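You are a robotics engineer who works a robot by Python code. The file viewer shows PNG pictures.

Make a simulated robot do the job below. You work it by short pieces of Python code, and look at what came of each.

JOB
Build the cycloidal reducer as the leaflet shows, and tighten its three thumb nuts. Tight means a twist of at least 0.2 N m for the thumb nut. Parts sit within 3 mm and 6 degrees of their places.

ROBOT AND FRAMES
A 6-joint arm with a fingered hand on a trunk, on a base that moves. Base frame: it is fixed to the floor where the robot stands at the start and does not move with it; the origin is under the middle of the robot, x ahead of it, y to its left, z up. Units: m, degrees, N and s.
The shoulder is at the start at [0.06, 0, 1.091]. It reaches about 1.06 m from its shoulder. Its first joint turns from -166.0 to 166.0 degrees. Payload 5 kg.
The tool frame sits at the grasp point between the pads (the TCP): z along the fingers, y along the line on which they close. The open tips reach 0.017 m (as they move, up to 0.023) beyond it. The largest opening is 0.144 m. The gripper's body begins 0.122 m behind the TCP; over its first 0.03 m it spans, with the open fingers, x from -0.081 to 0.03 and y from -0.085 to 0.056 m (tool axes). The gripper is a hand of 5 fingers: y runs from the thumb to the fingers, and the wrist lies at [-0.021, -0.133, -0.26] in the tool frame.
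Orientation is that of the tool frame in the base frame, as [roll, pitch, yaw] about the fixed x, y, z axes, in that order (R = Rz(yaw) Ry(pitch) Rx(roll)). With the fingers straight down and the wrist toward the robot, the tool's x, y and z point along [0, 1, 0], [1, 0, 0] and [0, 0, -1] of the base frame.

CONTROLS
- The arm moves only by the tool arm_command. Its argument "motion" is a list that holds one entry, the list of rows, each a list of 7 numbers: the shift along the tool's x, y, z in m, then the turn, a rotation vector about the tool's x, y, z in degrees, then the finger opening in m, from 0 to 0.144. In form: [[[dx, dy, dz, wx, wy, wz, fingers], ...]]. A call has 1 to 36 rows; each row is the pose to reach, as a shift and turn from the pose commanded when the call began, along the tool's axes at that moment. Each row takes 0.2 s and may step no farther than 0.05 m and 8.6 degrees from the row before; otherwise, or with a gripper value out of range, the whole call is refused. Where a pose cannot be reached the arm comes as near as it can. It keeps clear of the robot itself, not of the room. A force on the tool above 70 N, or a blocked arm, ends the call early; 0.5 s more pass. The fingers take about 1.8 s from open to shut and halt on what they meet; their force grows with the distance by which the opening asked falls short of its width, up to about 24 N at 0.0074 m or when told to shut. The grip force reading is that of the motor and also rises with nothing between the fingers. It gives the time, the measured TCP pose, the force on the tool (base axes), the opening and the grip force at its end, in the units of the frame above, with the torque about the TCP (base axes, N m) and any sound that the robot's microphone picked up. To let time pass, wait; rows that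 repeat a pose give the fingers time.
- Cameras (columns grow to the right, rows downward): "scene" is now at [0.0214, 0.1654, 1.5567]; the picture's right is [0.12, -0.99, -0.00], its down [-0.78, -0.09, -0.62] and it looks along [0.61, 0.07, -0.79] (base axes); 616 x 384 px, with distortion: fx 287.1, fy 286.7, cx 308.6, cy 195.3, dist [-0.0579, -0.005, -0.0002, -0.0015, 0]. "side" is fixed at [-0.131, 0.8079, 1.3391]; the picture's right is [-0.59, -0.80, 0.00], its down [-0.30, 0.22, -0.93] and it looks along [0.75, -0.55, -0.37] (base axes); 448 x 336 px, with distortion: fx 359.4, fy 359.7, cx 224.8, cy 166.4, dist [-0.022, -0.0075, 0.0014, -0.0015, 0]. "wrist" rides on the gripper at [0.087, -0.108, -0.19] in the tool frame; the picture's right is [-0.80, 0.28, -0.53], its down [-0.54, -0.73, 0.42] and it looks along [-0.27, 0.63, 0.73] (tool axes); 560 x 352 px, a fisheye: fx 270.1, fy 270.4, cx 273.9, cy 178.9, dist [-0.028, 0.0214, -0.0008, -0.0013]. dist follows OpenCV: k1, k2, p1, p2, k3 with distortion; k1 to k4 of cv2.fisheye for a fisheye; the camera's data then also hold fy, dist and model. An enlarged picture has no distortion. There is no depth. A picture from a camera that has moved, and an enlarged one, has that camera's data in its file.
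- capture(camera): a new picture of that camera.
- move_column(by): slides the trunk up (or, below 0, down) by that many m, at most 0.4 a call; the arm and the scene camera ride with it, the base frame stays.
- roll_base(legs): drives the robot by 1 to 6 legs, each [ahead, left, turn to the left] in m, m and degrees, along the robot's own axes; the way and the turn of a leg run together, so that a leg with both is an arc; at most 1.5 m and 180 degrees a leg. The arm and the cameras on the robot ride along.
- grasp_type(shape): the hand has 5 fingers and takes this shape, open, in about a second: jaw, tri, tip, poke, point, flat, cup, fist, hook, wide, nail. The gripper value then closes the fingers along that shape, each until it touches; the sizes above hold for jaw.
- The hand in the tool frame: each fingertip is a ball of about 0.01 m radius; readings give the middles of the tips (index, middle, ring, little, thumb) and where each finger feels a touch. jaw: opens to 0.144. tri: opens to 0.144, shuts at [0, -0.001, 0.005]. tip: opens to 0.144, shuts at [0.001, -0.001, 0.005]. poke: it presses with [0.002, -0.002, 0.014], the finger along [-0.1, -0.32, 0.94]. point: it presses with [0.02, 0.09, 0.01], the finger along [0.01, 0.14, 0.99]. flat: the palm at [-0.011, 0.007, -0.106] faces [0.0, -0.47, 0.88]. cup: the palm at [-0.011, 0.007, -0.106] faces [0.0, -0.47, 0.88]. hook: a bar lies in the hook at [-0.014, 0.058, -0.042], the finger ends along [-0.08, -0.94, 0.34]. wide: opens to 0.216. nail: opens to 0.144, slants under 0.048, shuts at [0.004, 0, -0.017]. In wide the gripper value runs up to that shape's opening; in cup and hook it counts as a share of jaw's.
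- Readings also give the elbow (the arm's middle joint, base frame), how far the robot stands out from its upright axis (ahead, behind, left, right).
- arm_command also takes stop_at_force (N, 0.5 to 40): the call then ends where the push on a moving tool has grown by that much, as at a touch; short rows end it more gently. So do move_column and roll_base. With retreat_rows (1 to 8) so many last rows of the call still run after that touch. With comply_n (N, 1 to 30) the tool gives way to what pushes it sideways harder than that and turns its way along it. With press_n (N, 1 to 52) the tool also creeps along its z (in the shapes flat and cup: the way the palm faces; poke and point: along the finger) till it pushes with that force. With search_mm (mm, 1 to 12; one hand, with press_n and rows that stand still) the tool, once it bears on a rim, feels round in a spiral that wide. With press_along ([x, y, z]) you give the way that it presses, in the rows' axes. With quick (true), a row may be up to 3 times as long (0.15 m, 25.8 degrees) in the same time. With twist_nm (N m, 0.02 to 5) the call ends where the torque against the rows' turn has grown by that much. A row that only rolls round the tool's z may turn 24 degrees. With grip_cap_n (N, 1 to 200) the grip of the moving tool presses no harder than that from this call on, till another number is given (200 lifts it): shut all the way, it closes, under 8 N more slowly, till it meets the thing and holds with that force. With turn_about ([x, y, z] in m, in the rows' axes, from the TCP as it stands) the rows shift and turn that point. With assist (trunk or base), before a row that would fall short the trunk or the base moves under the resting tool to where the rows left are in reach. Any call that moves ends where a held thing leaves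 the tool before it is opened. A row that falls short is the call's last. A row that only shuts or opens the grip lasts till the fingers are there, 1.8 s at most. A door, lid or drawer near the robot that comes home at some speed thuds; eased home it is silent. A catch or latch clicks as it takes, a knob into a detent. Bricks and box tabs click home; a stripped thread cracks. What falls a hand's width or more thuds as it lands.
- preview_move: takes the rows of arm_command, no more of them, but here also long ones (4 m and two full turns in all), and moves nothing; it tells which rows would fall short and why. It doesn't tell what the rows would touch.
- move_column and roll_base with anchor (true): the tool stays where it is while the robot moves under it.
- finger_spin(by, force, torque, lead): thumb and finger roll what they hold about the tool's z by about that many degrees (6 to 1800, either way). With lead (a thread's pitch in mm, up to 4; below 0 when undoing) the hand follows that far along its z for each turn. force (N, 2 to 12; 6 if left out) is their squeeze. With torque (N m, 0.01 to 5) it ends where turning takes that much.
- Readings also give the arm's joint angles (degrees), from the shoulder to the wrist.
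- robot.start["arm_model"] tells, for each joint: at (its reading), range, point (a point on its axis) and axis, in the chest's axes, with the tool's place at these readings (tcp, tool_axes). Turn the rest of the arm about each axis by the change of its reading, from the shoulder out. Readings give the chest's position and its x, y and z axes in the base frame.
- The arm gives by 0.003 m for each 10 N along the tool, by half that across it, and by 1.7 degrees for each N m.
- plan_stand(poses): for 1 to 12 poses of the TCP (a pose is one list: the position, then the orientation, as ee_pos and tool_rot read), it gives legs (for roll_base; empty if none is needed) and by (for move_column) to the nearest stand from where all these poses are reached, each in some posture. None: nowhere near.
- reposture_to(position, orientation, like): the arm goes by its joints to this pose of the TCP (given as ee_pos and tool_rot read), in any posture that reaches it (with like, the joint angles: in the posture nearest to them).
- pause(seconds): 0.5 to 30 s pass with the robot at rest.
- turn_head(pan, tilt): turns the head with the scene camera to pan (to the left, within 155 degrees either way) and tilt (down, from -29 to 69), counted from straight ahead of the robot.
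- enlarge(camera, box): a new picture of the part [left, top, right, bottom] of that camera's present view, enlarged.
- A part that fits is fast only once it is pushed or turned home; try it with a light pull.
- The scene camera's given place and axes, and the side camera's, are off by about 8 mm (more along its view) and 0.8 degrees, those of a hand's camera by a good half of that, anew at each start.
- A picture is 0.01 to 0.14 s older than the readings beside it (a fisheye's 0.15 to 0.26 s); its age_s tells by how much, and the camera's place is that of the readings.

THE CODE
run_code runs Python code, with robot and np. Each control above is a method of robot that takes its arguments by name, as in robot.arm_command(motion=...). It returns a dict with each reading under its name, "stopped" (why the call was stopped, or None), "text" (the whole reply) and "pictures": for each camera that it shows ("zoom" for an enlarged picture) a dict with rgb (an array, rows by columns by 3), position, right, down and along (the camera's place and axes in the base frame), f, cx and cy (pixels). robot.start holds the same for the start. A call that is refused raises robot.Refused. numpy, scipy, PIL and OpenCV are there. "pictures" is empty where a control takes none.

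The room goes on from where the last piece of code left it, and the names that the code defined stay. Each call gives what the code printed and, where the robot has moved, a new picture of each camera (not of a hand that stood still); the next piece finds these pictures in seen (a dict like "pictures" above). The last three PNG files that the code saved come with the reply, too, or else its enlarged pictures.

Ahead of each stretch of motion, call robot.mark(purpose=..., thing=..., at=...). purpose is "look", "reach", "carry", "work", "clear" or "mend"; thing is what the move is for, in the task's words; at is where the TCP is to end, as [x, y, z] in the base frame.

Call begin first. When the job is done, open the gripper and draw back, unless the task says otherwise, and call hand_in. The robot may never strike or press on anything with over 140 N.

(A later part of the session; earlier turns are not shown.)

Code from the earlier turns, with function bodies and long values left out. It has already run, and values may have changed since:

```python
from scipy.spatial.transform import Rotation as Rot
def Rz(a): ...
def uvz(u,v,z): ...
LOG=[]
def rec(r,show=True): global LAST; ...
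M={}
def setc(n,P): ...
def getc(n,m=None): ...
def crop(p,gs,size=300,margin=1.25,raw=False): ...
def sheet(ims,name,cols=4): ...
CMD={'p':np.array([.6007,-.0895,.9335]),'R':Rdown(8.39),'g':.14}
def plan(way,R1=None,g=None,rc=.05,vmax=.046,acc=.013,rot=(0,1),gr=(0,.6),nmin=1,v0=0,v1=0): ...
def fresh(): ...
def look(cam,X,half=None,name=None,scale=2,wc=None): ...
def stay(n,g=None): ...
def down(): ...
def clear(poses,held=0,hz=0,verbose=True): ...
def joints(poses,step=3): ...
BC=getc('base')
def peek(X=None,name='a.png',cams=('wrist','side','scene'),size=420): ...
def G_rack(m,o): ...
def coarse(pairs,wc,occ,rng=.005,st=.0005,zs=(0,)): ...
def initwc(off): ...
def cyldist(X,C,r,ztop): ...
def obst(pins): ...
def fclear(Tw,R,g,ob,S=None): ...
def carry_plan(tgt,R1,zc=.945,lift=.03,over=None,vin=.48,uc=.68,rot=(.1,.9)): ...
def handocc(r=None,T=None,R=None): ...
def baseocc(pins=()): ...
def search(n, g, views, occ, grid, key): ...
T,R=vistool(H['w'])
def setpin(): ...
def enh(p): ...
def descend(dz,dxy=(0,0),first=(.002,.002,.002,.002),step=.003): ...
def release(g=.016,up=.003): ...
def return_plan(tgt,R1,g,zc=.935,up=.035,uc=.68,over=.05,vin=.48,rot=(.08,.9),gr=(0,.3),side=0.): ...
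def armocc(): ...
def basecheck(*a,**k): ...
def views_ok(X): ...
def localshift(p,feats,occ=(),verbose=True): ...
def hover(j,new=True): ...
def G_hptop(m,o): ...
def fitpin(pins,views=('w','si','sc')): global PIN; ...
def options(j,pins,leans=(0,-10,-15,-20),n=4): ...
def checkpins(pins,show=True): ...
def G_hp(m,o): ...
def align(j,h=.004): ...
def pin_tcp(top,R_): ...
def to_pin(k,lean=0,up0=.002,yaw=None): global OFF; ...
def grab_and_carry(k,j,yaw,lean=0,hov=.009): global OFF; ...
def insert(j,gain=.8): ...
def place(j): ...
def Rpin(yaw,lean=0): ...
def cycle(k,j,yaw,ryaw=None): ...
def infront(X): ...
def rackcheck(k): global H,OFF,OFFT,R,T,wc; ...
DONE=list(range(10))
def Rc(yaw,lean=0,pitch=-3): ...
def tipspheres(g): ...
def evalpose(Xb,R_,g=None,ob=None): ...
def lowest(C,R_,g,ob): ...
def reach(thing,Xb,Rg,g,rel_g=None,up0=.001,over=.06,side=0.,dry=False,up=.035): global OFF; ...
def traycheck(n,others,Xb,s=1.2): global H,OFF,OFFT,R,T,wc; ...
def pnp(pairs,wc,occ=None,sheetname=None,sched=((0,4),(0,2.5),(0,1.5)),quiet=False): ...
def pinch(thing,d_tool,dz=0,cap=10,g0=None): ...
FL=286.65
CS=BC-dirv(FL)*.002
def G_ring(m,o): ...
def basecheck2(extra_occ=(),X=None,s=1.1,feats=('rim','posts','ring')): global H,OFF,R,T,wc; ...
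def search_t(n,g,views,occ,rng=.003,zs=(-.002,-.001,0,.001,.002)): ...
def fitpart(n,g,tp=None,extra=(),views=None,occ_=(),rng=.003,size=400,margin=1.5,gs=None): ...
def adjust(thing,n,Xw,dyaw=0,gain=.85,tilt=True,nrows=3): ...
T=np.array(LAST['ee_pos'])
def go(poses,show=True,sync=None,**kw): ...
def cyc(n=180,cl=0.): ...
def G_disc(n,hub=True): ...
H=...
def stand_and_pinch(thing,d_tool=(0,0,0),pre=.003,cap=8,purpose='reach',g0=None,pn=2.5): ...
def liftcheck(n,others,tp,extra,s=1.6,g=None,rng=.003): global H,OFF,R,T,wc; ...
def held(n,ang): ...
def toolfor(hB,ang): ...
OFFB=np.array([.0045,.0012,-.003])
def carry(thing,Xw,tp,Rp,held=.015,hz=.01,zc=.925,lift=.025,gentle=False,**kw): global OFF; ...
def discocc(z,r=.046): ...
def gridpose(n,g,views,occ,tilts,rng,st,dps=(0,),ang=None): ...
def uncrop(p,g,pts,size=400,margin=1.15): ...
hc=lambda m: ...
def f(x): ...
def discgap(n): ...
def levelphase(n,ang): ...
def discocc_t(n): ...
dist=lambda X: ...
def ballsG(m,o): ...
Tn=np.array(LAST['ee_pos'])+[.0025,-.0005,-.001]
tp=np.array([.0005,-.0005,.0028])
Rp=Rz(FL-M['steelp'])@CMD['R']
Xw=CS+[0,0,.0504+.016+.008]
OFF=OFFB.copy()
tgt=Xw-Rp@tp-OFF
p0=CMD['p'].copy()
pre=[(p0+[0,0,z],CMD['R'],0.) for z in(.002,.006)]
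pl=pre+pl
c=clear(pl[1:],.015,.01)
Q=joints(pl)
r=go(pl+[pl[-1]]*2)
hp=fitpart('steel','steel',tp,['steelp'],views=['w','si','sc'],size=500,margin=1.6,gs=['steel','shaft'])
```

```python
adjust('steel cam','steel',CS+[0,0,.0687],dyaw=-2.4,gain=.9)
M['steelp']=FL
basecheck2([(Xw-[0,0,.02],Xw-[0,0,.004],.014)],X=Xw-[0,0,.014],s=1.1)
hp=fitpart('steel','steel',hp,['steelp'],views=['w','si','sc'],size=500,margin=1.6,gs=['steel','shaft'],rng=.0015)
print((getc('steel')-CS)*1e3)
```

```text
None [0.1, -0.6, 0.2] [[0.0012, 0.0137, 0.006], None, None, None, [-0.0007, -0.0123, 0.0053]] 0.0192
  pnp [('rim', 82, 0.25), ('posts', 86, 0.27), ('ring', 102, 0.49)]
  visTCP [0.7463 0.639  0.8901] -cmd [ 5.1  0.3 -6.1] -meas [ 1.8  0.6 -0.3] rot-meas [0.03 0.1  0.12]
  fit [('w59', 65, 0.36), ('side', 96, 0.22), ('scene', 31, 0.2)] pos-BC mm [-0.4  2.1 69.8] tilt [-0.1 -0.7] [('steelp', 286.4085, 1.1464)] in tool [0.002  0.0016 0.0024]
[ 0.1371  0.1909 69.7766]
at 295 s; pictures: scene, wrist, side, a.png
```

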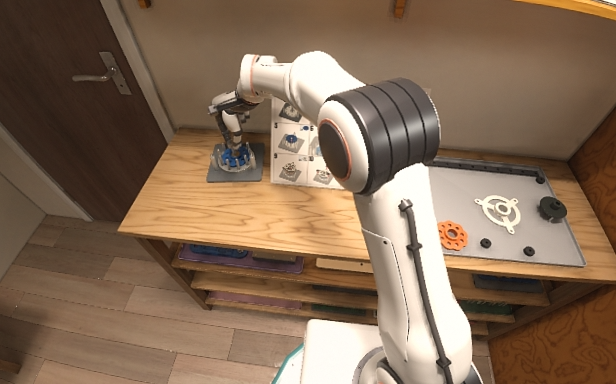

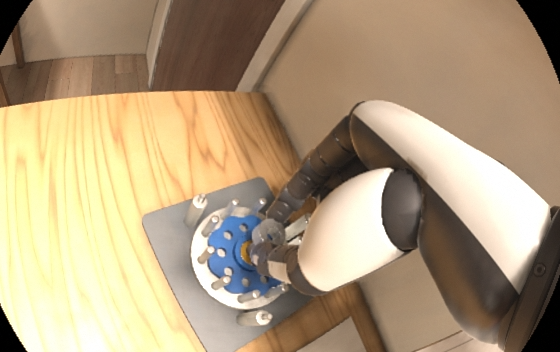

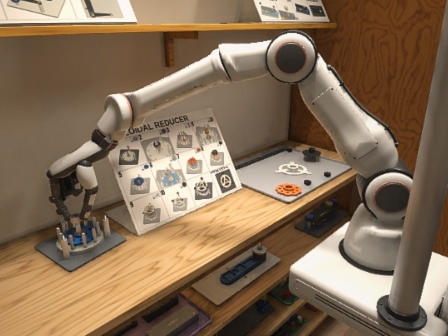

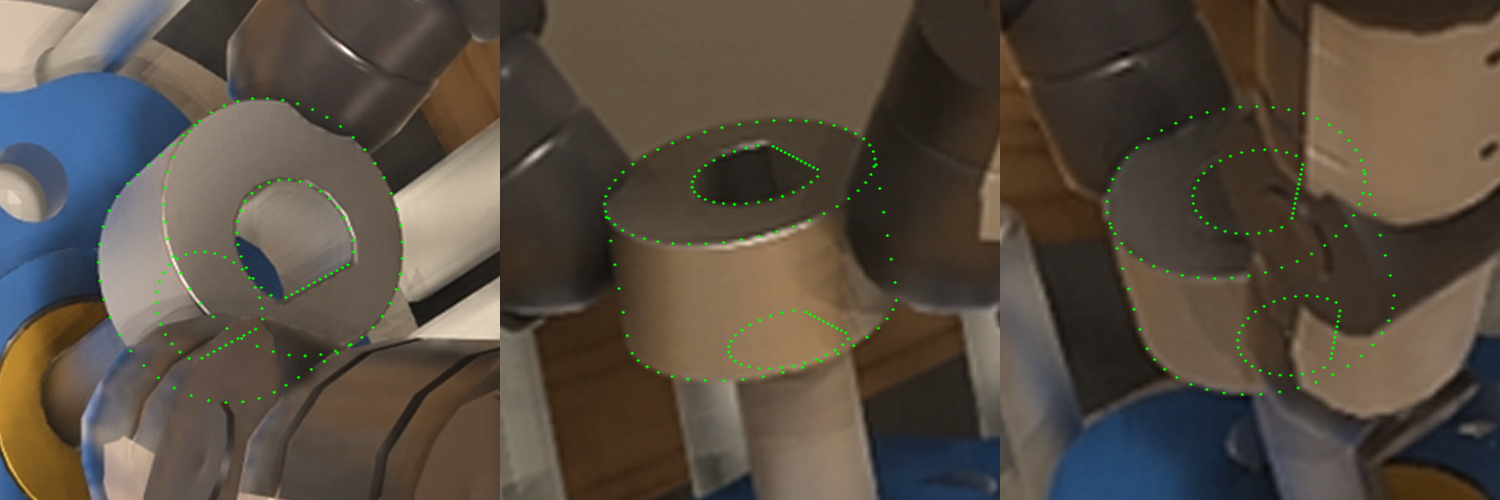

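```python
ob=obst(DONE)[1:]
for dz in(.02,.025,.03,.033): print(dz,round(fclear(T-[0,0,dz],R,.026,ob)*1e3,1),round(fclear(T-[0,0,dz],R,.034,ob)*1e3,1))
poses=descend(.014,(-.0006,0))
robot.mark(purpose='carry',thing='steel cam',at=[float(x) for x in poses[-1][0]])
r=go(poses,stop_at_force=3)
peek(BC+[0,0,.045])
```

```text
0.02 11.3 8.9
0.025 8.9 6.1
0.03 5.9 3.8
0.033 4.5 2.2
stopped in row 6: the force on the tool changed by as much as was aske [0.7431, 0.6388, 0.8844] [178.4, -6.0, 145.0] F [0.0, -0.7, -1.5] M [0.0, 0.04, -0.02] open 0.0199 7.4 meas-cmd [2.5 0.1 0. ] [[0.0007, 0.0141, 0.0054], None, None, None, [0.0006, -0.012, 0.0044]] None
at 297 s; pictures: scene, wrist, side, a.png
```

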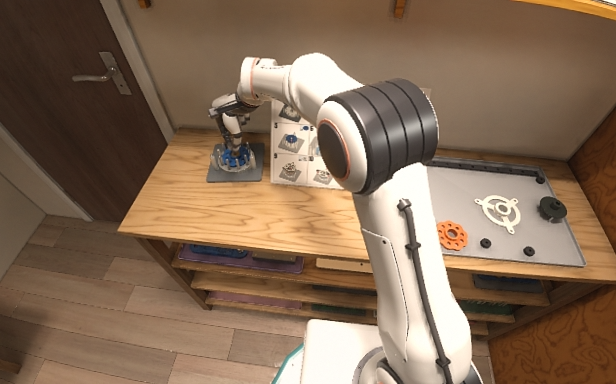

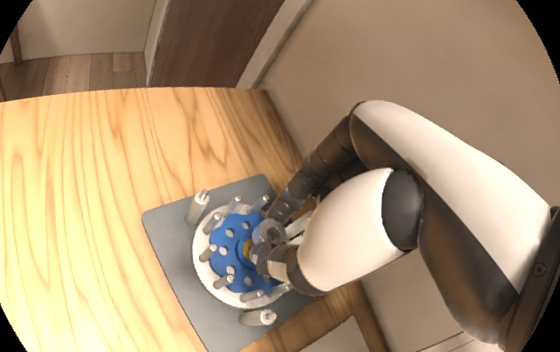

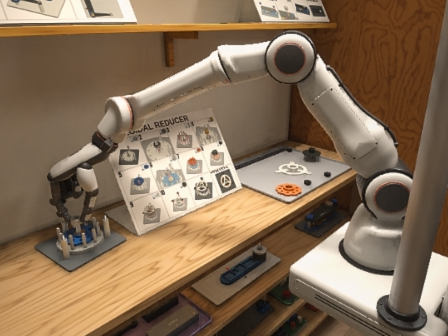

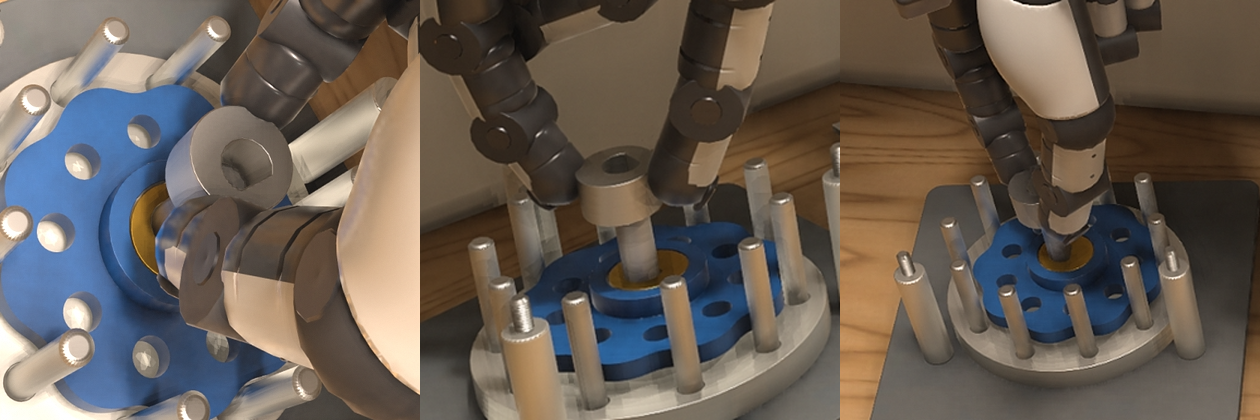

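```python
print(r['stopped'])
X0=CS+[0,0,.064]
basecheck2([(X0-[0,0,.016],X0,.014)],X=X0-[0,0,.01],s=1.1)
hp=fitpart('steel','steel',hp,['steelp'],views=['w','si','sc'],size=500,margin=1.6,gs=['steel','shaft'],rng=.0015)
print((getc('steel')-CS)*1e3)
```

```text
stopped in row 6: the force on the tool changed by as much as was asked; the commanded pose now lies on the row's line, as far along as the tool got
  pnp [('rim', 77, 0.14), ('posts', 86, 0.36), ('ring', 90, 0.55)]
  visTCP [0.7462 0.6391 0.8831] -cmd [ 5.6  0.4 -1.3] -meas [ 3.1  0.3 -1.3] rot-meas [-0.01 -0.07 -0.06]
  fit [('w60', 61, 0.25), ('side', 96, 0.24), ('scene', 31, 0.14)] pos-BC mm [-1.   2.5 63.5] tilt [-1.5  1.5] [('steelp', 277.1018, 1.008)] in tool [0.0026 0.0017 0.0018]
[-0.4128  0.5799 63.4666]
at 297 s; pictures: a.png
```

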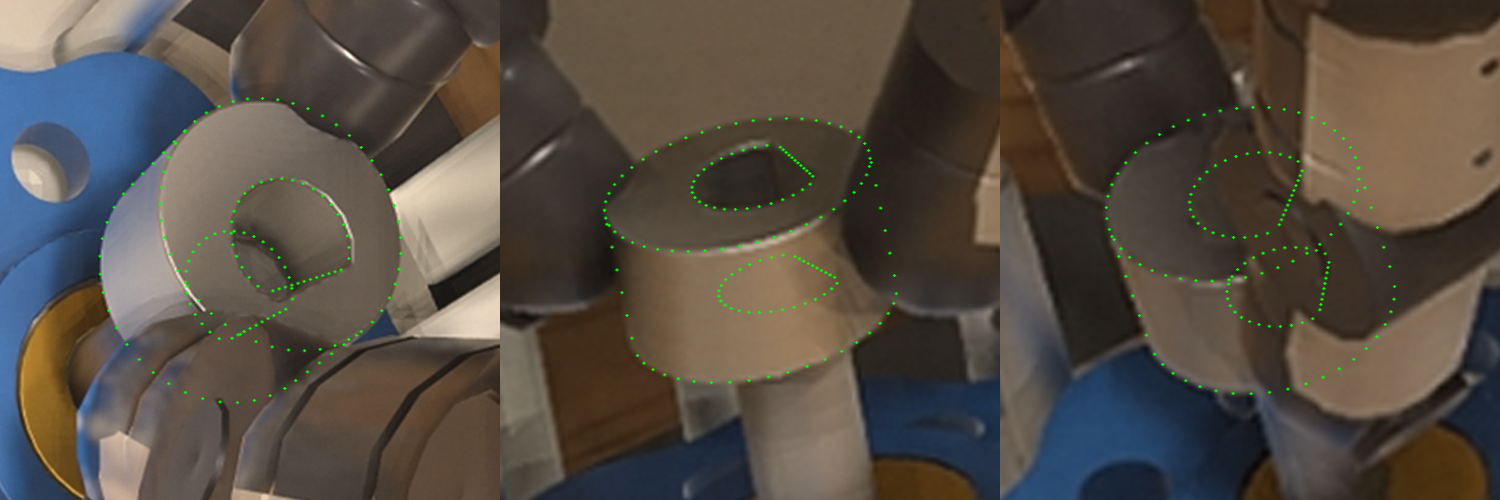

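```python
poses=descend(.021,(.0002,-.0004),first=(.002,.002,.003),step=.004)
robot.mark(purpose='carry',thing='steel cam',at=[float(x) for x in poses[-1][0]])
r=go(poses,stop_at_force=6)
peek(BC+[0,0,.035])
```

```text
[0.7437, 0.6382, 0.8651] [178.3, -5.9, 145.1] F [0.1, -1.6, 0.6] M [-0.01, -0.02, 0.0] open 0.0198 8.2 meas-cmd [ 2.9 -0.1  1.7] [[0.0007, 0.013, 0.0061], None, None, None, [0.0009, -0.0115, 0.0048]] None
at 298 s; pictures: scene, wrist, side, a.png
```

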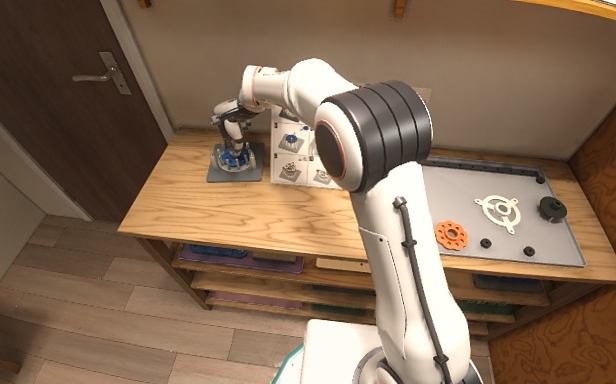

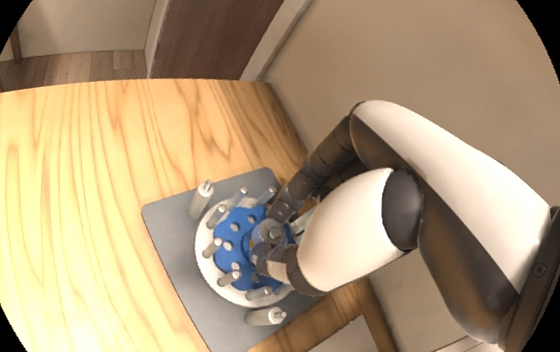

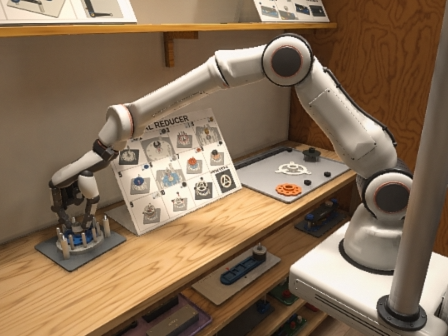

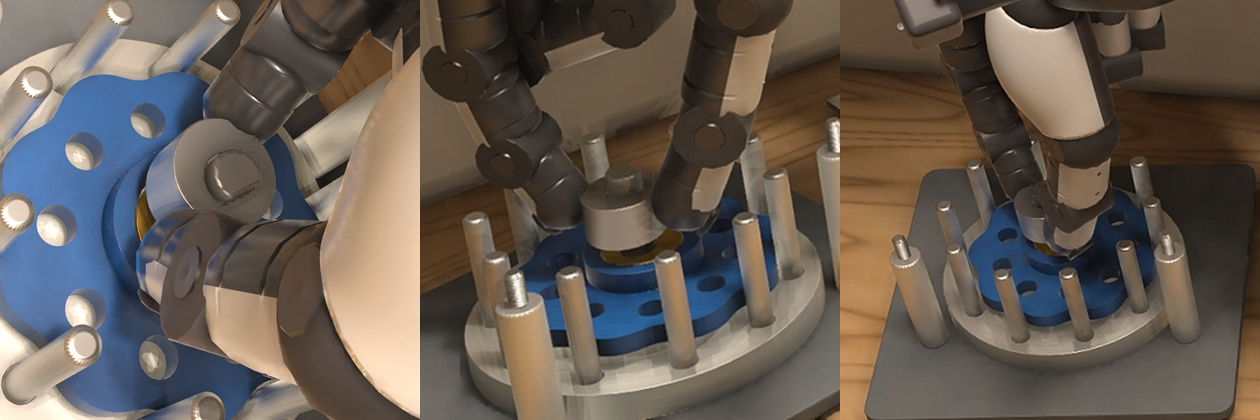

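```python
for i,l in list(enumerate(LOG))[-32:-12]:
    print(i,l.get('time'),l['ee_pos'],l['tool_rot'],'F',l['contact_force'],'o',l['opening'],l['grasp_force'],'t',[t for t in (l.get('touch') or []) if t],'tips',l['fingertips'][0],l['fingertips'][4],(l['stopped'] or '')[:40])
print({k:round(v,4) for k,v in M.items() if k.startswith('orange') or k.startswith('hub') or k in('dR','dr','dcl','bluev')})
```

```text
79 None [0.8804, -0.2378, 0.8223] [179.7, 7.7, 37.6] F [0.6, -1.0, 0.7] o 0.0361 0.0 t [] tips [0.0003, 0.0284, 0.0065] [0.0008, -0.0299, 0.0032] 
80 None [0.8805, -0.2379, 0.8219] [179.7, 7.7, 37.6] F [-0.6, 1.0, 3.1] o 0.0217 7.7 t [[-0.0002, 0.0133, 0.0069], [0.0004, -0.0141, 0.0058]] tips [0.0001, 0.0197, 0.0053] [0.0006, -0.022, 0.0038] 
81 None [0.8804, -0.2361, 0.8431] [179.7, 7.7, 37.6] F [0.9, -0.8, -0.3] o 0.0212 8.1 t [[0.0003, 0.0127, 0.0058], [0.0002, -0.0142, 0.004]] tips [0.0001, 0.0197, 0.0053] [0.0006, -0.022, 0.0038] 
82 None [0.7452, 0.6377, 0.8941] [-179.8, 8.4, 177.2] F [0.1, 0.2, -0.7] o 0.0211 7.8 t [[0.0001, 0.013, 0.0055], [0.0001, -0.0128, 0.0034]] tips [0.0001, 0.0197, 0.0053] [0.0006, -0.022, 0.0038] 
83 None [0.7431, 0.6365, 0.8912] [178.0, 8.7, 178.1] F [-0.6, -1.0, -1.4] o 0.022 8.3 t [[-0.0015, 0.0132, 0.0059], [-0.0013, -0.013, 0.0053]] tips [0.0001, 0.0197, 0.0053] [-0.0003, -0.0226, 0.0047] 
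84 None [0.7432, 0.6364, 0.8912] [178.0, 8.7, 178.1] F [-0.3, 0.2, -0.8] o 0.022 8.3 t [[-0.0007, 0.0131, 0.0054], [-0.0008, -0.0132, 0.0043]] tips [0.0001, 0.0197, 0.0053] [-0.0003, -0.0226, 0.0047] 
85 None [0.7399, 0.6358, 0.8904] [177.2, 9.1, 178.4] F [-1.6, 0.1, -0.3] o 0.023 8.1 t [[0.0009, 0.0134, 0.0042], [-0.0004, -0.0132, 0.0039]] tips [0.0005, 0.0208, 0.005] [-0.0002, -0.0213, 0.0037] 
86 None [0.7403, 0.6361, 0.8638] [177.4, 9.0, 178.4] F [0.9, -2.2, -0.1] o 0.0239 8.1 t [[0.0013, 0.0118, 0.0048], [0.0002, -0.0143, 0.0033]] tips [0.0013, 0.0187, 0.0045] [-0.0004, -0.0224, 0.0037] stopped in row 11: the force on the tool
87 None [0.7405, 0.6366, 0.8562] [177.2, 9.1, 178.3] F [1.9, 0.3, -0.5] o 0.0242 8.3 t [[-0.0003, 0.0117, 0.0058], [-0.0009, -0.0132, 0.0033]] tips [0.0014, 0.0196, 0.0052] [0.0002, -0.0221, 0.0043] 
88 None [0.7399, 0.6345, 0.8544] [177.2, 9.1, 178.3] F [-0.1, 0.5, -0.8] o 0.0327 0.1 t [] tips [0.0005, 0.026, 0.0055] [-0.0001, -0.0269, 0.0046] 
89 None [0.7643, -0.0101, 0.8877] [178.6, 0.0, 113.5] F [0.4, 0.8, -0.6] o 0.0582 0.0 t [] tips [-0.0004, 0.0404, 0.0056] [-0.0003, -0.0414, 0.0034] 
90 None [0.7648, -0.0081, 0.8883] [178.4, 0.1, 113.6] F [0.9, 1.0, 0.0] o 0.1382 0.1 t [] tips [-0.0005, 0.08, 0.0045] [0.0001, -0.0832, 0.0026] 
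91 None [0.7652, -0.0101, 0.8133] [178.7, 0.1, 113.5] F [-1.1, 0.3, 0.4] o 0.045 0.1 t [] tips [0.0015, 0.0337, -0.016] [0.0023, -0.0351, -0.0181] 
92 None [0.767, -0.0117, 0.8081] [178.5, 0.1, 113.5] F [1.0, 0.1, -0.4] o 0.0448 0.0 t [] tips [0.0015, 0.0337, -0.016] [0.0023, -0.0351, -0.0181] 
93 None [0.7674, -0.0112, 0.8066] [178.5, 0.1, 113.5] F [0.6, 0.1, 4.3] o 0.0455 0.1 t [[0.0061, 0.0286, -0.0047], [-0.0006, -0.0325, -0.0073]] tips [0.0015, 0.0337, -0.016] [0.0023, -0.0351, -0.0181] 
94 None [0.767, -0.0111, 0.8051] [178.6, 0.1, 113.6] F [-1.5, -0.3, 1.1] o 0.038 5.7 t [[0.0048, 0.0203, -0.0109], [0.0035, -0.0254, -0.0096]] tips [0.0023, 0.0289, -0.018] [0.0036, -0.0288, -0.0183] 
95 None [0.7667, -0.0115, 0.8265] [178.6, 0.2, 113.5] F [0.1, -0.3, -0.3] o 0.0323 5.3 t [[0.0018, 0.0192, -0.0105], [0.0044, -0.0175, -0.0141]] tips [0.0027, 0.0261, -0.0165] [0.0021, -0.0271, -0.0189] 
96 None [0.7462, 0.6343, 0.8686] [177.7, 0.8, 144.2] F [-0.4, -0.7, -0.6] o 0.03 3.4 t [[0.0011, 0.0185, -0.0069], [-0.0023, -0.0182, -0.0069]] tips [0.0026, 0.0245, -0.016] [0.0031, -0.0256, -0.0177] 
97 None [0.7476, 0.6344, 0.8565] [177.9, 0.9, 146.8] F [0.2, 1.1, -0.5] o 0.0301 2.9 t [[0.001, 0.0194, -0.006], [-0.0021, -0.0175, -0.0073]] tips [0.0026, 0.0245, -0.016] [0.0031, -0.0256, -0.0177] 
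98 None [0.7468, 0.6331, 0.8476] [177.9, 0.8, 146.8] F [-0.1, 1.4, 0.7] o 0.03 3.4 t [[0.0019, 0.0191, -0.0071], [-0.0009, -0.0216, -0.0076]] tips [0.0026, 0.0245, -0.016] [0.0031, -0.0256, -0.0177] 
{'orangex': 0.6378, 'orangey': -0.026, 'orangez': 0.8105, 'orangep': 5.8695, 'dR': 0.0301, 'dr': 0.0049, 'hubh': 0.0078, 'hubri': 0.0134, 'hubro': 0.0189, 'dcl': 0.0005, 'bluev': 0.0, 'orangev': 20.0, 'orangevp': 20.0}
at 298 s; pictures: none, as the robot has not moved
```

```python
for i,l in enumerate(LOG[:78]):
    if l['fingertips'][0][2]<-.008 and l['fingertips'][4][2]<-.008:
        print(i,l['ee_pos'],l['tool_rot'],'F',l['contact_force'],'o',l['opening'],l['grasp_force'],'t',[t for t in (l.get('touch') or []) if t],'tips',l['fingertips'][0],l['fingertips'][4],(l['stopped'] or '')[:40])
for i in range(96,103):
    l=LOG[i];print(i,l['opening'],l['grasp_force'],'t',[t for t in (l.get('touch') or []) if t],'tips',l['fingertips'][0],l['fingertips'][4])
O=getc('orange')
for yw in(-37,3,43):
    print(yw,evalpose(O+[0,0,.0],Rc(yw,0,0)))
```

```text
4 [0.8673, -0.1307, 0.8663] [180.0, 0.1, 68.2] F [-0.6, -0.4, -0.1] o 0.0408 0.1 t [] tips [0.0013, 0.0302, -0.0158] [0.0025, -0.0327, -0.0185] 
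5 [0.8639, -0.1345, 0.8048] [-179.7, -7.0, 38.2] F [0.8, 0.2, 0.1] o 0.0408 0.0 t [] tips [0.0013, 0.0302, -0.0158] [0.0025, -0.0327, -0.0185] 
6 [0.8629, -0.1317, 0.7983] [-179.8, -6.9, 38.2] F [0.0, -0.1, -1.0] o 0.0408 0.0 t [] tips [0.0013, 0.0302, -0.0158] [0.0025, -0.0327, -0.0185] 
7 [0.8624, -0.1315, 0.7978] [-179.8, -7.0, 38.2] F [0.2, 0.2, 3.1] o 0.0413 0.2 t [[0.0082, 0.0263, -0.006], [-0.0028, -0.0253, -0.0072]] tips [0.0034, 0.031, -0.0158] [0.0025, -0.0327, -0.0185] 
8 [0.8623, -0.131, 0.7978] [-179.8, -7.0, 38.2] F [-1.2, -1.2, 2.6] o 0.0303 6.3 t [[0.0058, 0.0181, -0.009], [-0.0005, -0.0171, -0.0121]] tips [0.0027, 0.0253, -0.0157] [0.0029, -0.0259, -0.0188] 
9 [0.8629, -0.1316, 0.8423] [-179.8, -6.9, 38.2] F [0.0, -0.4, -0.9] o 0.0262 6.4 t [[0.0031, 0.0148, -0.0158], [0.0029, -0.0169, -0.0148]] tips [0.0025, 0.0225, -0.0158] [0.0029, -0.0259, -0.0188] 
10 [0.7425, 0.64, 0.8746] [-178.5, -6.9, 136.3] F [0.6, 0.3, -0.3] o 0.0261 6.2 t [[0.0026, 0.0147, -0.0162], [0.0047, -0.017, -0.015]] tips [0.004, 0.0228, -0.0165] [0.0029, -0.0259, -0.0188] 
11 [0.7464, 0.6366, 0.865] [-178.0, -7.3, 136.3] F [0.6, 0.0, -0.4] o 0.0261 5.9 t [[0.0028, 0.0149, -0.0154], [0.0048, -0.017, -0.0152]] tips [0.004, 0.0228, -0.0165] [0.0029, -0.0259, -0.0188] 
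12 [0.7464, 0.6367, 0.8652] [-178.0, -7.3, 136.3] F [0.8, 0.0, 0.3] o 0.0261 6.5 t [[0.0013, 0.0144, -0.0167], [0.0038, -0.0169, -0.0145]] tips [0.004, 0.0228, -0.0165] [0.0029, -0.0259, -0.0188] 
13 [0.7438, 0.6368, 0.8659] [-177.2, -7.0, 136.1] F [-0.5, -0.6, -1.4] o 0.0261 5.8 t [[0.0026, 0.0146, -0.0153], [0.004, -0.0169, -0.0154]] tips [0.004, 0.0228, -0.0165] [0.0029, -0.0259, -0.0188] 
14 [0.7451, 0.6388, 0.8148] [-177.4, -7.0, 136.1] F [-0.5, -1.6, 2.1] o 0.0255 6.2 t [[0.0015, 0.0146, -0.013], [0.0028, -0.0185, -0.0122]] tips [0.003, 0.0219, -0.0157] [0.0029, -0.0256, -0.0179] 
15 [0.7406, 0.6383, 0.8213] [-177.3, -6.8, 136.5] F [-7.0, 0.2, -1.0] o 0.0396 0.0 t [[-0.0217, 0.0538, -0.0452]] tips [0.0018, 0.03, -0.0158] [0.0036, -0.0306, -0.018] 
16 [0.6933, 0.5954, 0.9431] [179.9, -0.1, 128.3] F [0.5, -0.1, 0.0] o 0.0388 0.0 t [] tips [0.0028, 0.0291, -0.016] [0.0036, -0.0306, -0.018] 
96 0.03 3.4 t [[0.0011, 0.0185, -0.0069], [-0.0023, -0.0182, -0.0069]] tips [0.0026, 0.0245, -0.016] [0.0031, -0.0256, -0.0177]
97 0.0301 2.9 t [[0.001, 0.0194, -0.006], [-0.0021, -0.0175, -0.0073]] tips [0.0026, 0.0245, -0.016] [0.0031, -0.0256, -0.0177]
98 0.03 3.4 t [[0.0019, 0.0191, -0.0071], [-0.0009, -0.0216, -0.0076]] tips [0.0026, 0.0245, -0.016] [0.0031, -0.0256, -0.0177]
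99 0.0294 6.1 t [[0.0015, 0.0199, -0.0053], [-0.001, -0.0282, -0.0101]] tips [0.0026, 0.0245, -0.016] [0.003, -0.0249, -0.0177]
100 0.0398 0.1 t [[-0.0077, -0.0438, -0.0153]] tips [0.0022, 0.0297, -0.0164] [0.0032, -0.0325, -0.0179]
101 0.0395 0.1 t [] tips [0.0022, 0.0297, -0.0164] [0.0013, -0.0311, -0.0164]
102 0.1332 0.0 t [] tips [-0.0004, 0.0763, 0.0049] [0.001, -0.0831, 0.0034]
-37 leaf 144 wall 299 right 385 J4 147 J5 -56 J6 13 J7 61 e 4
3 leaf 122 wall 294 right 379 J4 142 J5 56 J6 31 J7 -105 e 0
43 leaf 114 wall 265 right 301 J4 127 J5 32 J6 62 J7 -136 e 0
at 298 s; pictures: none, as the robot has not moved
```

```python
poses=descend(.0075,(0,0),first=(.003,),step=.003)
robot.mark(purpose='carry',thing='steel cam',at=[float(x) for x in poses[-1][0]])
r=go(poses,stop_at_force=4)
robot.mark(purpose='clear',thing='steel cam',at=[float(x) for x in CMD['p']])
r=go(stay(2,.031))
setc('steel',CS+[0,0,.0362]);M['steeltx']=M['steelty']=0;M['steelp']=FL
X0=getc('steel')
basecheck2([(X0-[0,0,.016],X0,.014)],X=X0-[0,0,.005],s=1.1)
hp=fitpart('steel','steel',None,[],views=['w','si','sc'],size=500,margin=2.2,gs=['steel','shaft'],rng=.001,occ_=baseocc(DONE))
print((getc('steel')-CS)*1e3)
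```

```text
[0.7434, 0.6383, 0.8579] [178.3, -5.9, 144.9] F [-1.2, -0.5, -1.0] M [0.0, 0.01, -0.03] open 0.0197 7.6 meas-cmd [2.6 0.  2. ] [[0.0013, 0.0142, 0.0065], None, None, None, [0.0008, -0.0119, 0.0051]] None
 [0.7434, 0.6383, 0.8578] [178.5, -5.9, 145.1] F [0.5, 0.7, 0.7] M [0.03, -0.04, 0.0] open 0.0288 0.0 meas-cmd [2.6 0.  1.9] None None
  pnp [('rim', 74, 0.17), ('posts', 80, 0.27), ('ring', 87, 0.56)]
  visTCP [0.7466 0.639  0.8558] -cmd [ 5.8  0.7 -0.1] -meas [ 3.2  0.7 -2. ] rot-meas [ 0.03  0.01 -0.11]
  fit [('w61', 51, 0.48), ('side', 66, 0.18), ('scene', 35, 0.3)] pos-BC mm [-0.4  2.  36.3] tilt [1.7 0.5] [] in tool [0.0023 0.0015 0.0016]
[ 0.217   0.1034 36.2872]
at 301 s; pictures: scene, wrist, side, a.png
```

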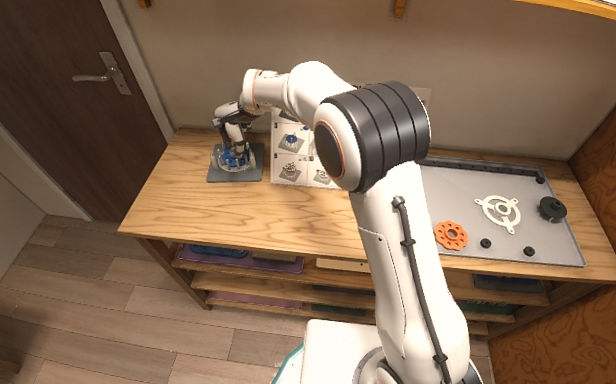

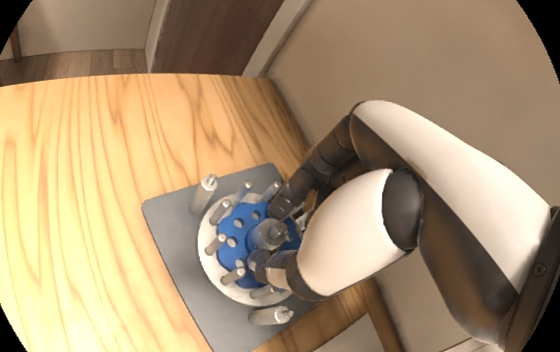

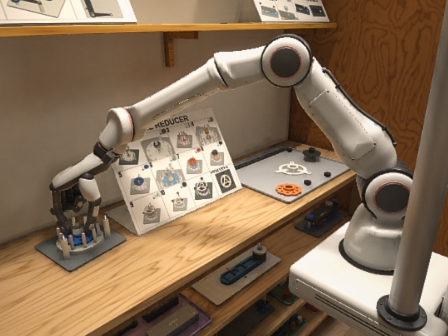

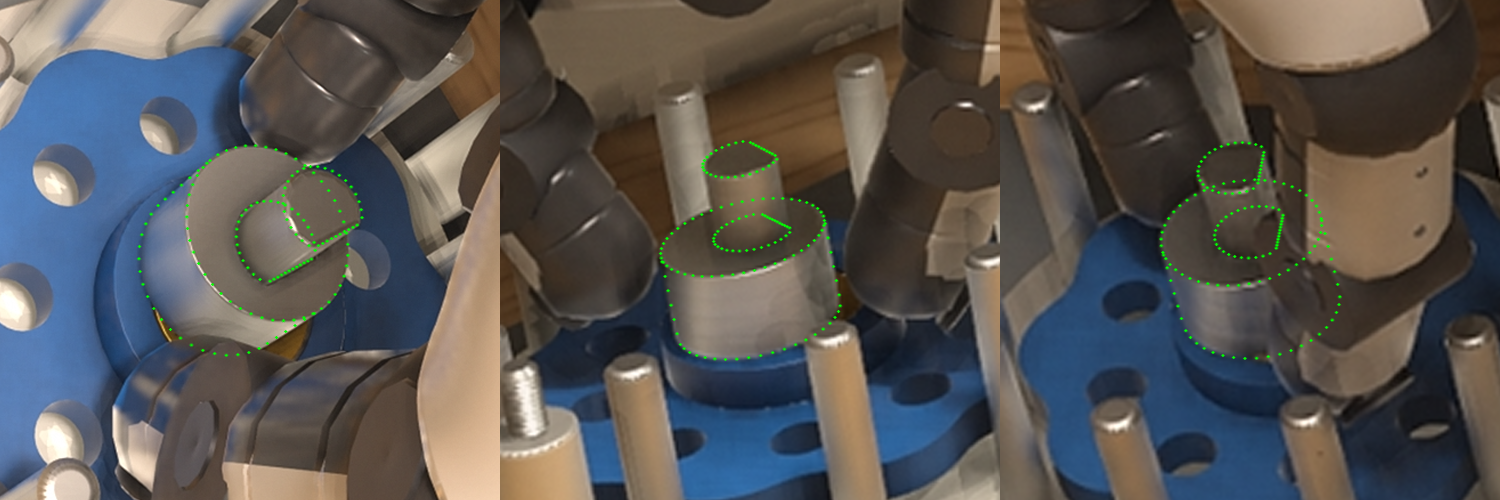

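```python
AIM=np.array([.0025,0,-.0063])
Rg=Rc(-2,0,-1.2);Xb=getc('orange')+[0,0,.0078+.004]
print(Rot.from_matrix(Rg).as_euler('xyz',degrees=True))
sv=dict(CMD);CMD['p']=CMD['p']+[0,0,.05];CMD['g']=.144
pl=reach('orange disc',Xb,Rg,.038,dry=True,up=.01,over=.045);print(len(pl))
CMD.update(sv)
print(evalpose(getc('orange')-[0,0,.011],Rg))
```

```text
[178.8    0.    96.25]
clear leaflet 0.053 (row 0, sphere 1) wall 0.101 right 0.389
J6 min 27, J4 80..145, max step [ 8.  7.  9.  9.  3. 13.] err 0.0 end [  38.   -6.  145.   62.   27. -104.]
21
leaf 123 wall 298 right 391 J4 145 J5 67 J6 26 J7 -109 e 0
at 301 s; pictures: none, as the robot has not moved
```

```python
tgt=CMD['p']+[0,0,.05]
robot.mark(purpose='clear',thing='steel cam',at=[float(x) for x in tgt])
r=go([(CMD['p']+[0,0,z],CMD['R'],.031) for z in(.006,.02,.039,.05)])
robot.mark(purpose='reach',thing='orange disc',at=[float(x) for x in Xb])
r=rec(robot.grasp_type(shape='nail'),False);print(r['opening'],r['contact_force'],r['ee_pos']);CMD['g']=.144
reach('orange disc',Xb,Rg,.038,up=.01,over=.045)
e=traycheck('orange',['cover','nut1','nut2'],Xb,s=1.8)
for v,c in(('si','side'),('sc','scene')): H[v]=look(c,getc('orange'),1)
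sheet([crop(H[v],'orange',500,1.15) for v in('w','si','sc')],'a.png',3)
```

```text
[0.743, 0.637, 0.9086] [178.4, -5.8, 145.0] F [0.0, 0.5, -0.7] M [0.04, -0.03, 0.0] open 0.0288 0.0 meas-cmd [ 2.2 -1.3  2.7] None None
0.1381 [0.4, -0.5, -0.6] [0.7431, 0.6369, 0.9082]
clear leaflet 0.053 (row 0, sphere 1) wall 0.101 right 0.389
J6 min 27, J4 80..145, max step [ 8.  7.  9.  9.  3. 13.] err 0.0 end [  38.   -6.  145.   62.   27. -104.]
None [0.0, 0.3, 1.4] None None [0.0026, 0.0292, -0.0156] [0.002, -0.0311, -0.0179]
  pnp [('orange', 206, 0.15), ('cover', 1, 0.29), ('nut2', 63, 0.31)]
  visTCP [ 0.6363 -0.0287  0.8186] -cmd [ 2.2 -2.2  0.7] -meas [ 2.8 -1.8 -0.6] rot-meas [-0.11  0.04 -0.04]
  to go (tool, mm) [0.  1.8 2.7]
at 308 s; pictures: scene, wrist, side, a.png
```

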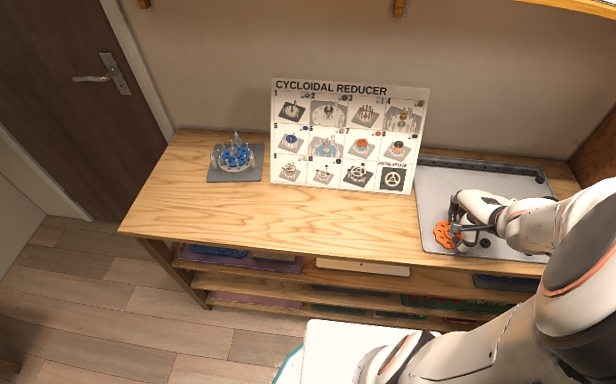

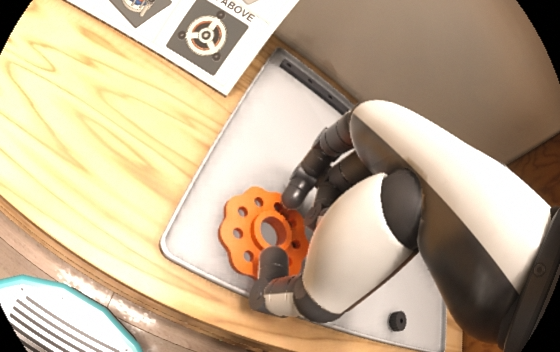

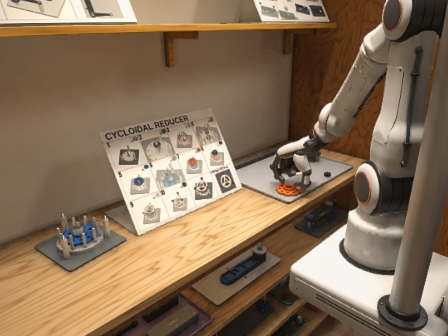

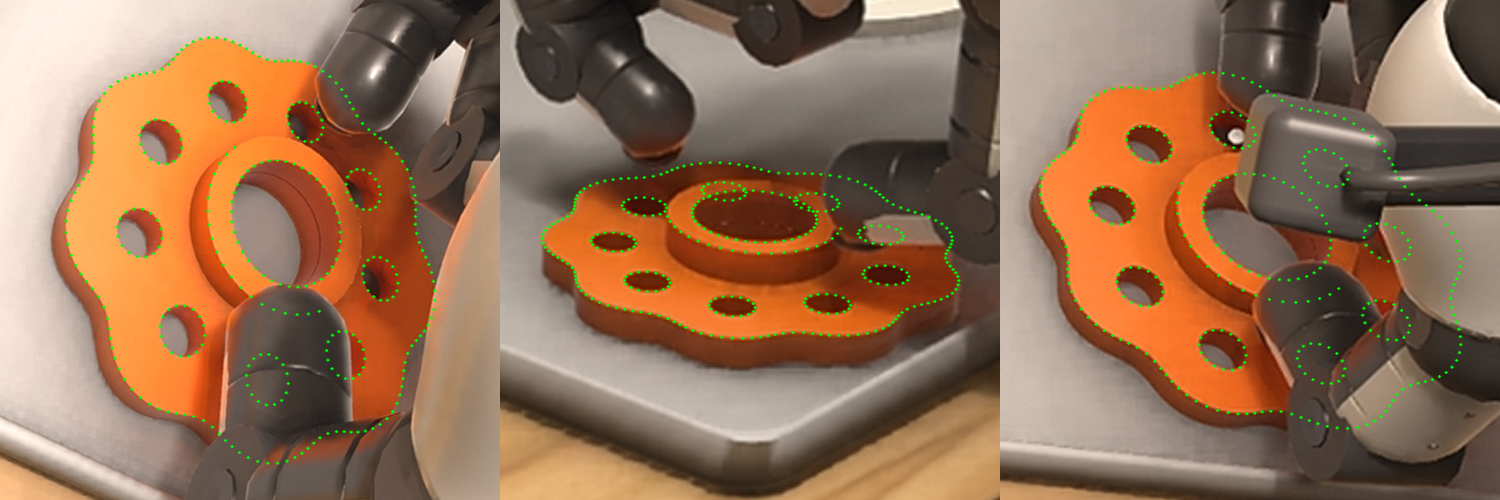

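```python
d=CMD['R']@np.array([0,.0014,0])
poses=[(CMD['p']+[d[0],d[1],-z],CMD['R'],.038) for z in(.003,.008,.012)]
robot.mark(purpose='reach',thing='orange disc',at=[float(x) for x in poses[-1][0]-[0,0,.002]])
r=go(poses,stop_at_force=4)
r=go(stay(3),press_n=3,press_along=down())
Xg=getc('orange');e=traycheck('orange',['nut1','nut2'],Xg,s=1.8)
for v,c in(('si','side'),('sc','scene')): H[v]=look(c,getc('orange'),1)
sheet([crop(H[v],'orange',500,.8,raw=True) for v in('w','si','sc')],'a.png',3);print(r['fingertips'])
```

```text
[0.6362, -0.0264, 0.8068] [178.7, 0.0, 96.1] F [-0.2, 0.6, -0.5] M [0.02, -0.02, 0.01] open 0.0384 0.1 meas-cmd [ 0.6 -0.1  0.8] None None
 [0.6368, -0.0265, 0.8051] [178.5, 0.1, 96.1] F [-0.4, 0.2, 4.1] M [-0.01, -0.01, 0.04] open 0.0385 0.1 meas-cmd [ 1.2 -0.2  0. ] [[0.008, 0.0241, -0.0051], None, None, None, [0.0019, -0.0295, -0.0072]] None
  pnp [('orange', 172, 0.14), ('nut2', 63, 0.35)]
  visTCP [ 0.6398 -0.0279  0.8047] -cmd [ 4.2 -1.5 -0.4] -meas [ 3.  -1.4 -0.4] rot-meas [-0.17 -0.01  0.02]
  to go (tool, mm) [-0.5 -1.7  0.5]
[[0.0026, 0.0292, -0.0156], [-0.0119, -0.0062, -0.0676], [-0.036, -0.01, -0.0782], [-0.0512, -0.0119, -0.0873], [0.0022, -0.0308, -0.0186]]
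at 310 s; pictures: scene, wrist, side, a.png
```

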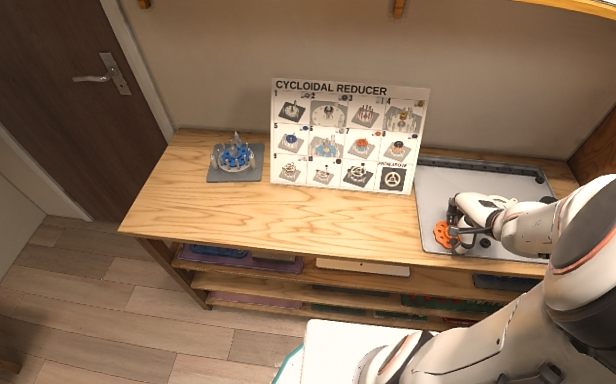

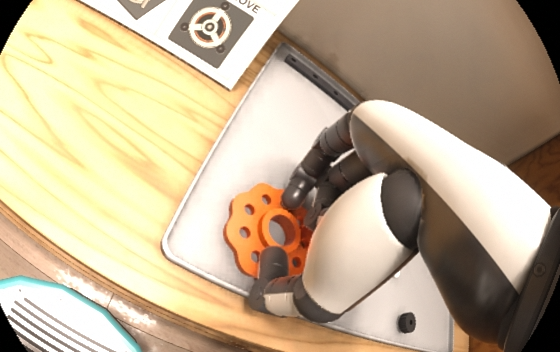

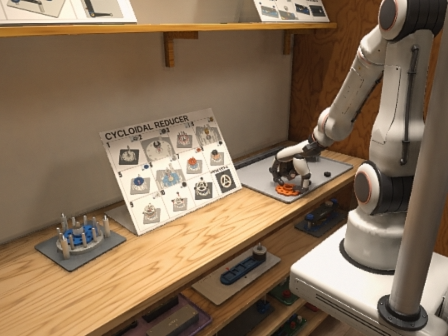

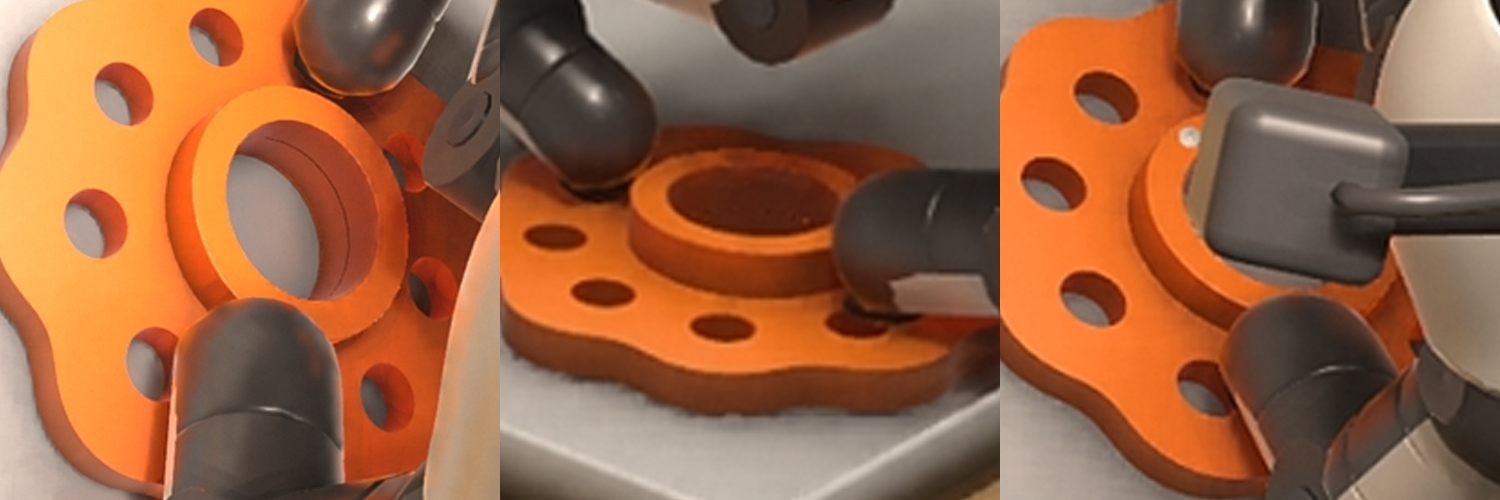

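```python
tgt=CMD['p']+CMD['R']@np.array([0,-.001,0]);tgt[2]=CMD['p'][2]
robot.mark(purpose='reach',thing='orange disc',at=[float(x) for x in tgt])
r=go([(tgt,CMD['R'],0.)]*2,press_n=2.5,press_along=down(),grip_cap_n=6);print(r['fingertips'])
fresh();wc=initwc(getc('off'))
H={'w':look('wrist',getc('orange'),1.8,wc=wc)}
for v,c in(('si','side'),('sc','scene')): H[v]=look(c,getc('orange'),1)
sheet([crop(H[v],'orange',500,.8,raw=True) for v in('w','si','sc')],'a.png',3)
```

```text
[0.6365, -0.0272, 0.8056] [178.5, 0.1, 96.1] F [-0.9, -0.2, 2.0] M [-0.01, -0.01, 0.01] open 0.0327 6.1 meas-cmd [ 1.9 -0.7  0. ] [[0.0016, 0.0184, -0.0133], None, None, None, [0.0015, -0.0203, -0.0146]] None
[[0.0033, 0.0261, -0.0161], [-0.0128, -0.0067, -0.0718], [-0.036, -0.0098, -0.0824], [-0.0506, -0.0104, -0.0921], [0.0037, -0.0273, -0.0177]]
at 311 s; pictures: scene, wrist, side, a.png
```

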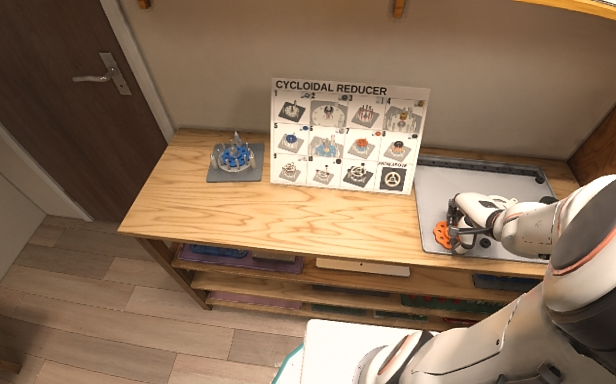

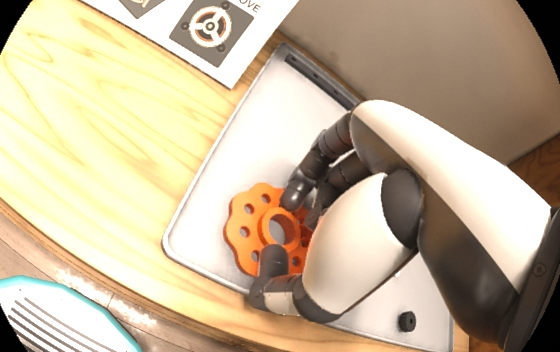

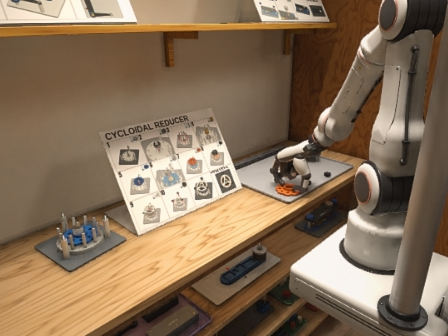

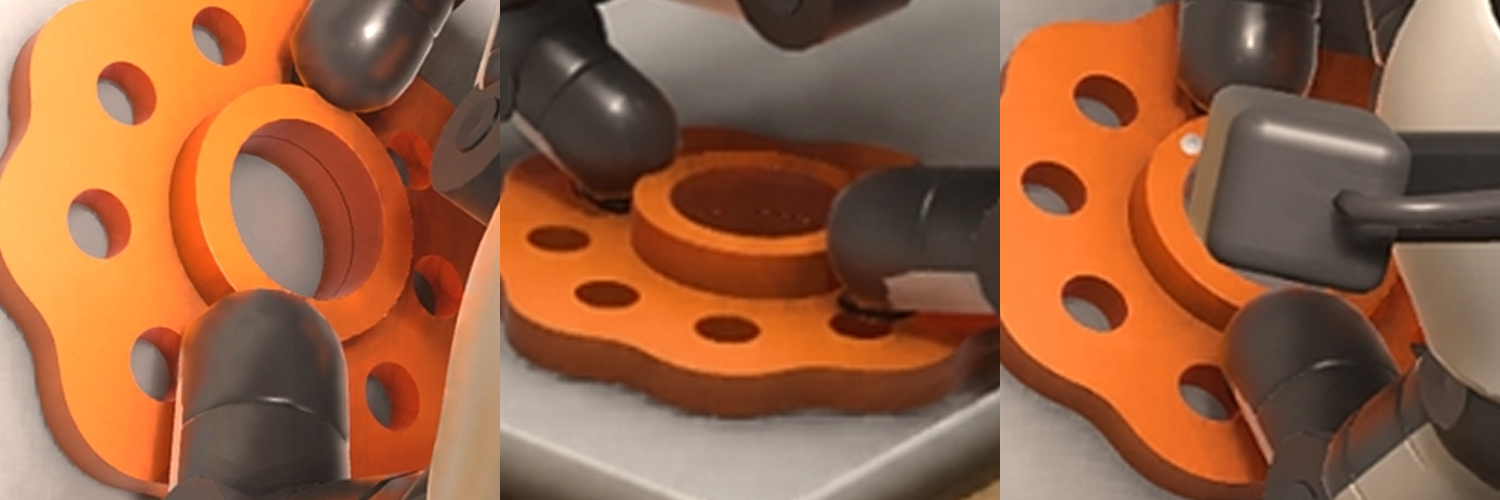

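```python
tp=np.array([.002,-.0009,-.0055])
Rp=Rz(47.4-M['orangep'])@CMD['R'];Xw=CS+[0,0,.062+.008]
OFF=OFFB.copy();tgt=Xw-Rp@tp-OFF
p0=CMD['p'].copy();pre=[(p0+[0,0,z],CMD['R'],0.) for z in(.003,.009)]
CMD['p']=pre[-1][0]
pl=plan([p0+[0,0,.045],uvz(.655,.12,.905),uvz(.675,.46,.93),np.r_[tgt[:2],.93],tgt],Rp,rc=[.025,.16,.15,.025],rot=(.15,.85),acc=.009,v0=.005)
CMD['p']=p0;pl=pre+pl
c=clear(pl[1:],.046,-.002);Q=joints(pl);print(len(pl))
assert c>.012 and Q[:,4].min()>12 and Q[:,6].max()<1 and len(pl)<=34
robot.mark(purpose='carry',thing='orange disc',at=[float(x) for x in tgt])
r=go(pl+[pl[-1]]*2);print(r['fingertips'])
setc('off',[.003,.0012,-.001])
peek(Xw-[0,0,.015])
```

```text
clear leaflet 0.047 (row 22, sphere 3) wall 0.064 right 0.392
J6 min 22, J4 82..147, max step [ 9.  7.  9. 12.  3. 19.] err 1.4 end [-37.  32.  83.  -5.  31. -13.]
24
Traceback (most recent call last):
  File "code129", line 9, in <module>
    assert c>.012 and Q[:,4].min()>12 and Q[:,6].max()<1 and len(pl)<=34
           ^^^^^^^^^^^^^^^^^^^^^^^^^^^^^^^^^^^^^^^^^^^^^^^^^^^^^^^^^^^^^
AssertionError
at 311 s; pictures: none, as the robot has not moved
```

```python
CMD['p']=pre[-1][0]
pl=plan([p0+[0.006,0,.045],uvz(.695,.05,.905),uvz(.695,.46,.93),np.r_[tgt[:2],.93],tgt],Rp,rc=[.025,.10,.15,.025],rot=(.08,.85),acc=.009,v0=.005)
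CMD['p']=p0;pl=pre+pl
c=clear(pl[1:],.046,-.002);Q=joints(pl);print(len(pl),np.round(Q[:,2]))
assert c>.012 and Q[:,4].min()>12 and Q[:,6].max()<1 and len(pl)<=34
robot.mark(purpose='carry',thing='orange disc',at=[float(x) for x in tgt])
r=go(pl+[pl[-1]]*2);print(r['fingertips'])
setc('off',[.003,.0012,-.001])
peek(Xw-[0,0,.015])
```

```text
clear leaflet 0.047 (row 22, sphere 3) wall 0.064 right 0.392
J6 min 23, J4 82..145, max step [ 7.  7.  9.  8.  3. 13.] err 0.0 end [-37.  32.  83.  -5.  31. -13.]
24 [145. 145. 144. 143. 143. 143. 142. 140. 139. 138. 136. 134. 132. 129. 125. 120. 114. 107.  98.  89.  82.  82.  82.  83.]
 [0.746, 0.6396, 0.8828] [178.7, 0.1, 137.8] F [-0.4, -0.7, 0.5] M [0.0, -0.01, 0.01] open 0.0288 3.3 meas-cmd [ 3.1 -0.1 -2.9] [[0.0001, 0.0185, -0.0069], None, None, None, [0.0006, -0.02, -0.0077]] None
[[0.0029, 0.0238, -0.0159], [-0.0113, -0.0051, -0.077], [-0.0357, -0.0079, -0.087], [-0.0521, -0.0099, -0.0947], [0.0034, -0.0285, -0.0172]]
at 317 s; pictures: scene, wrist, side, a.png
```

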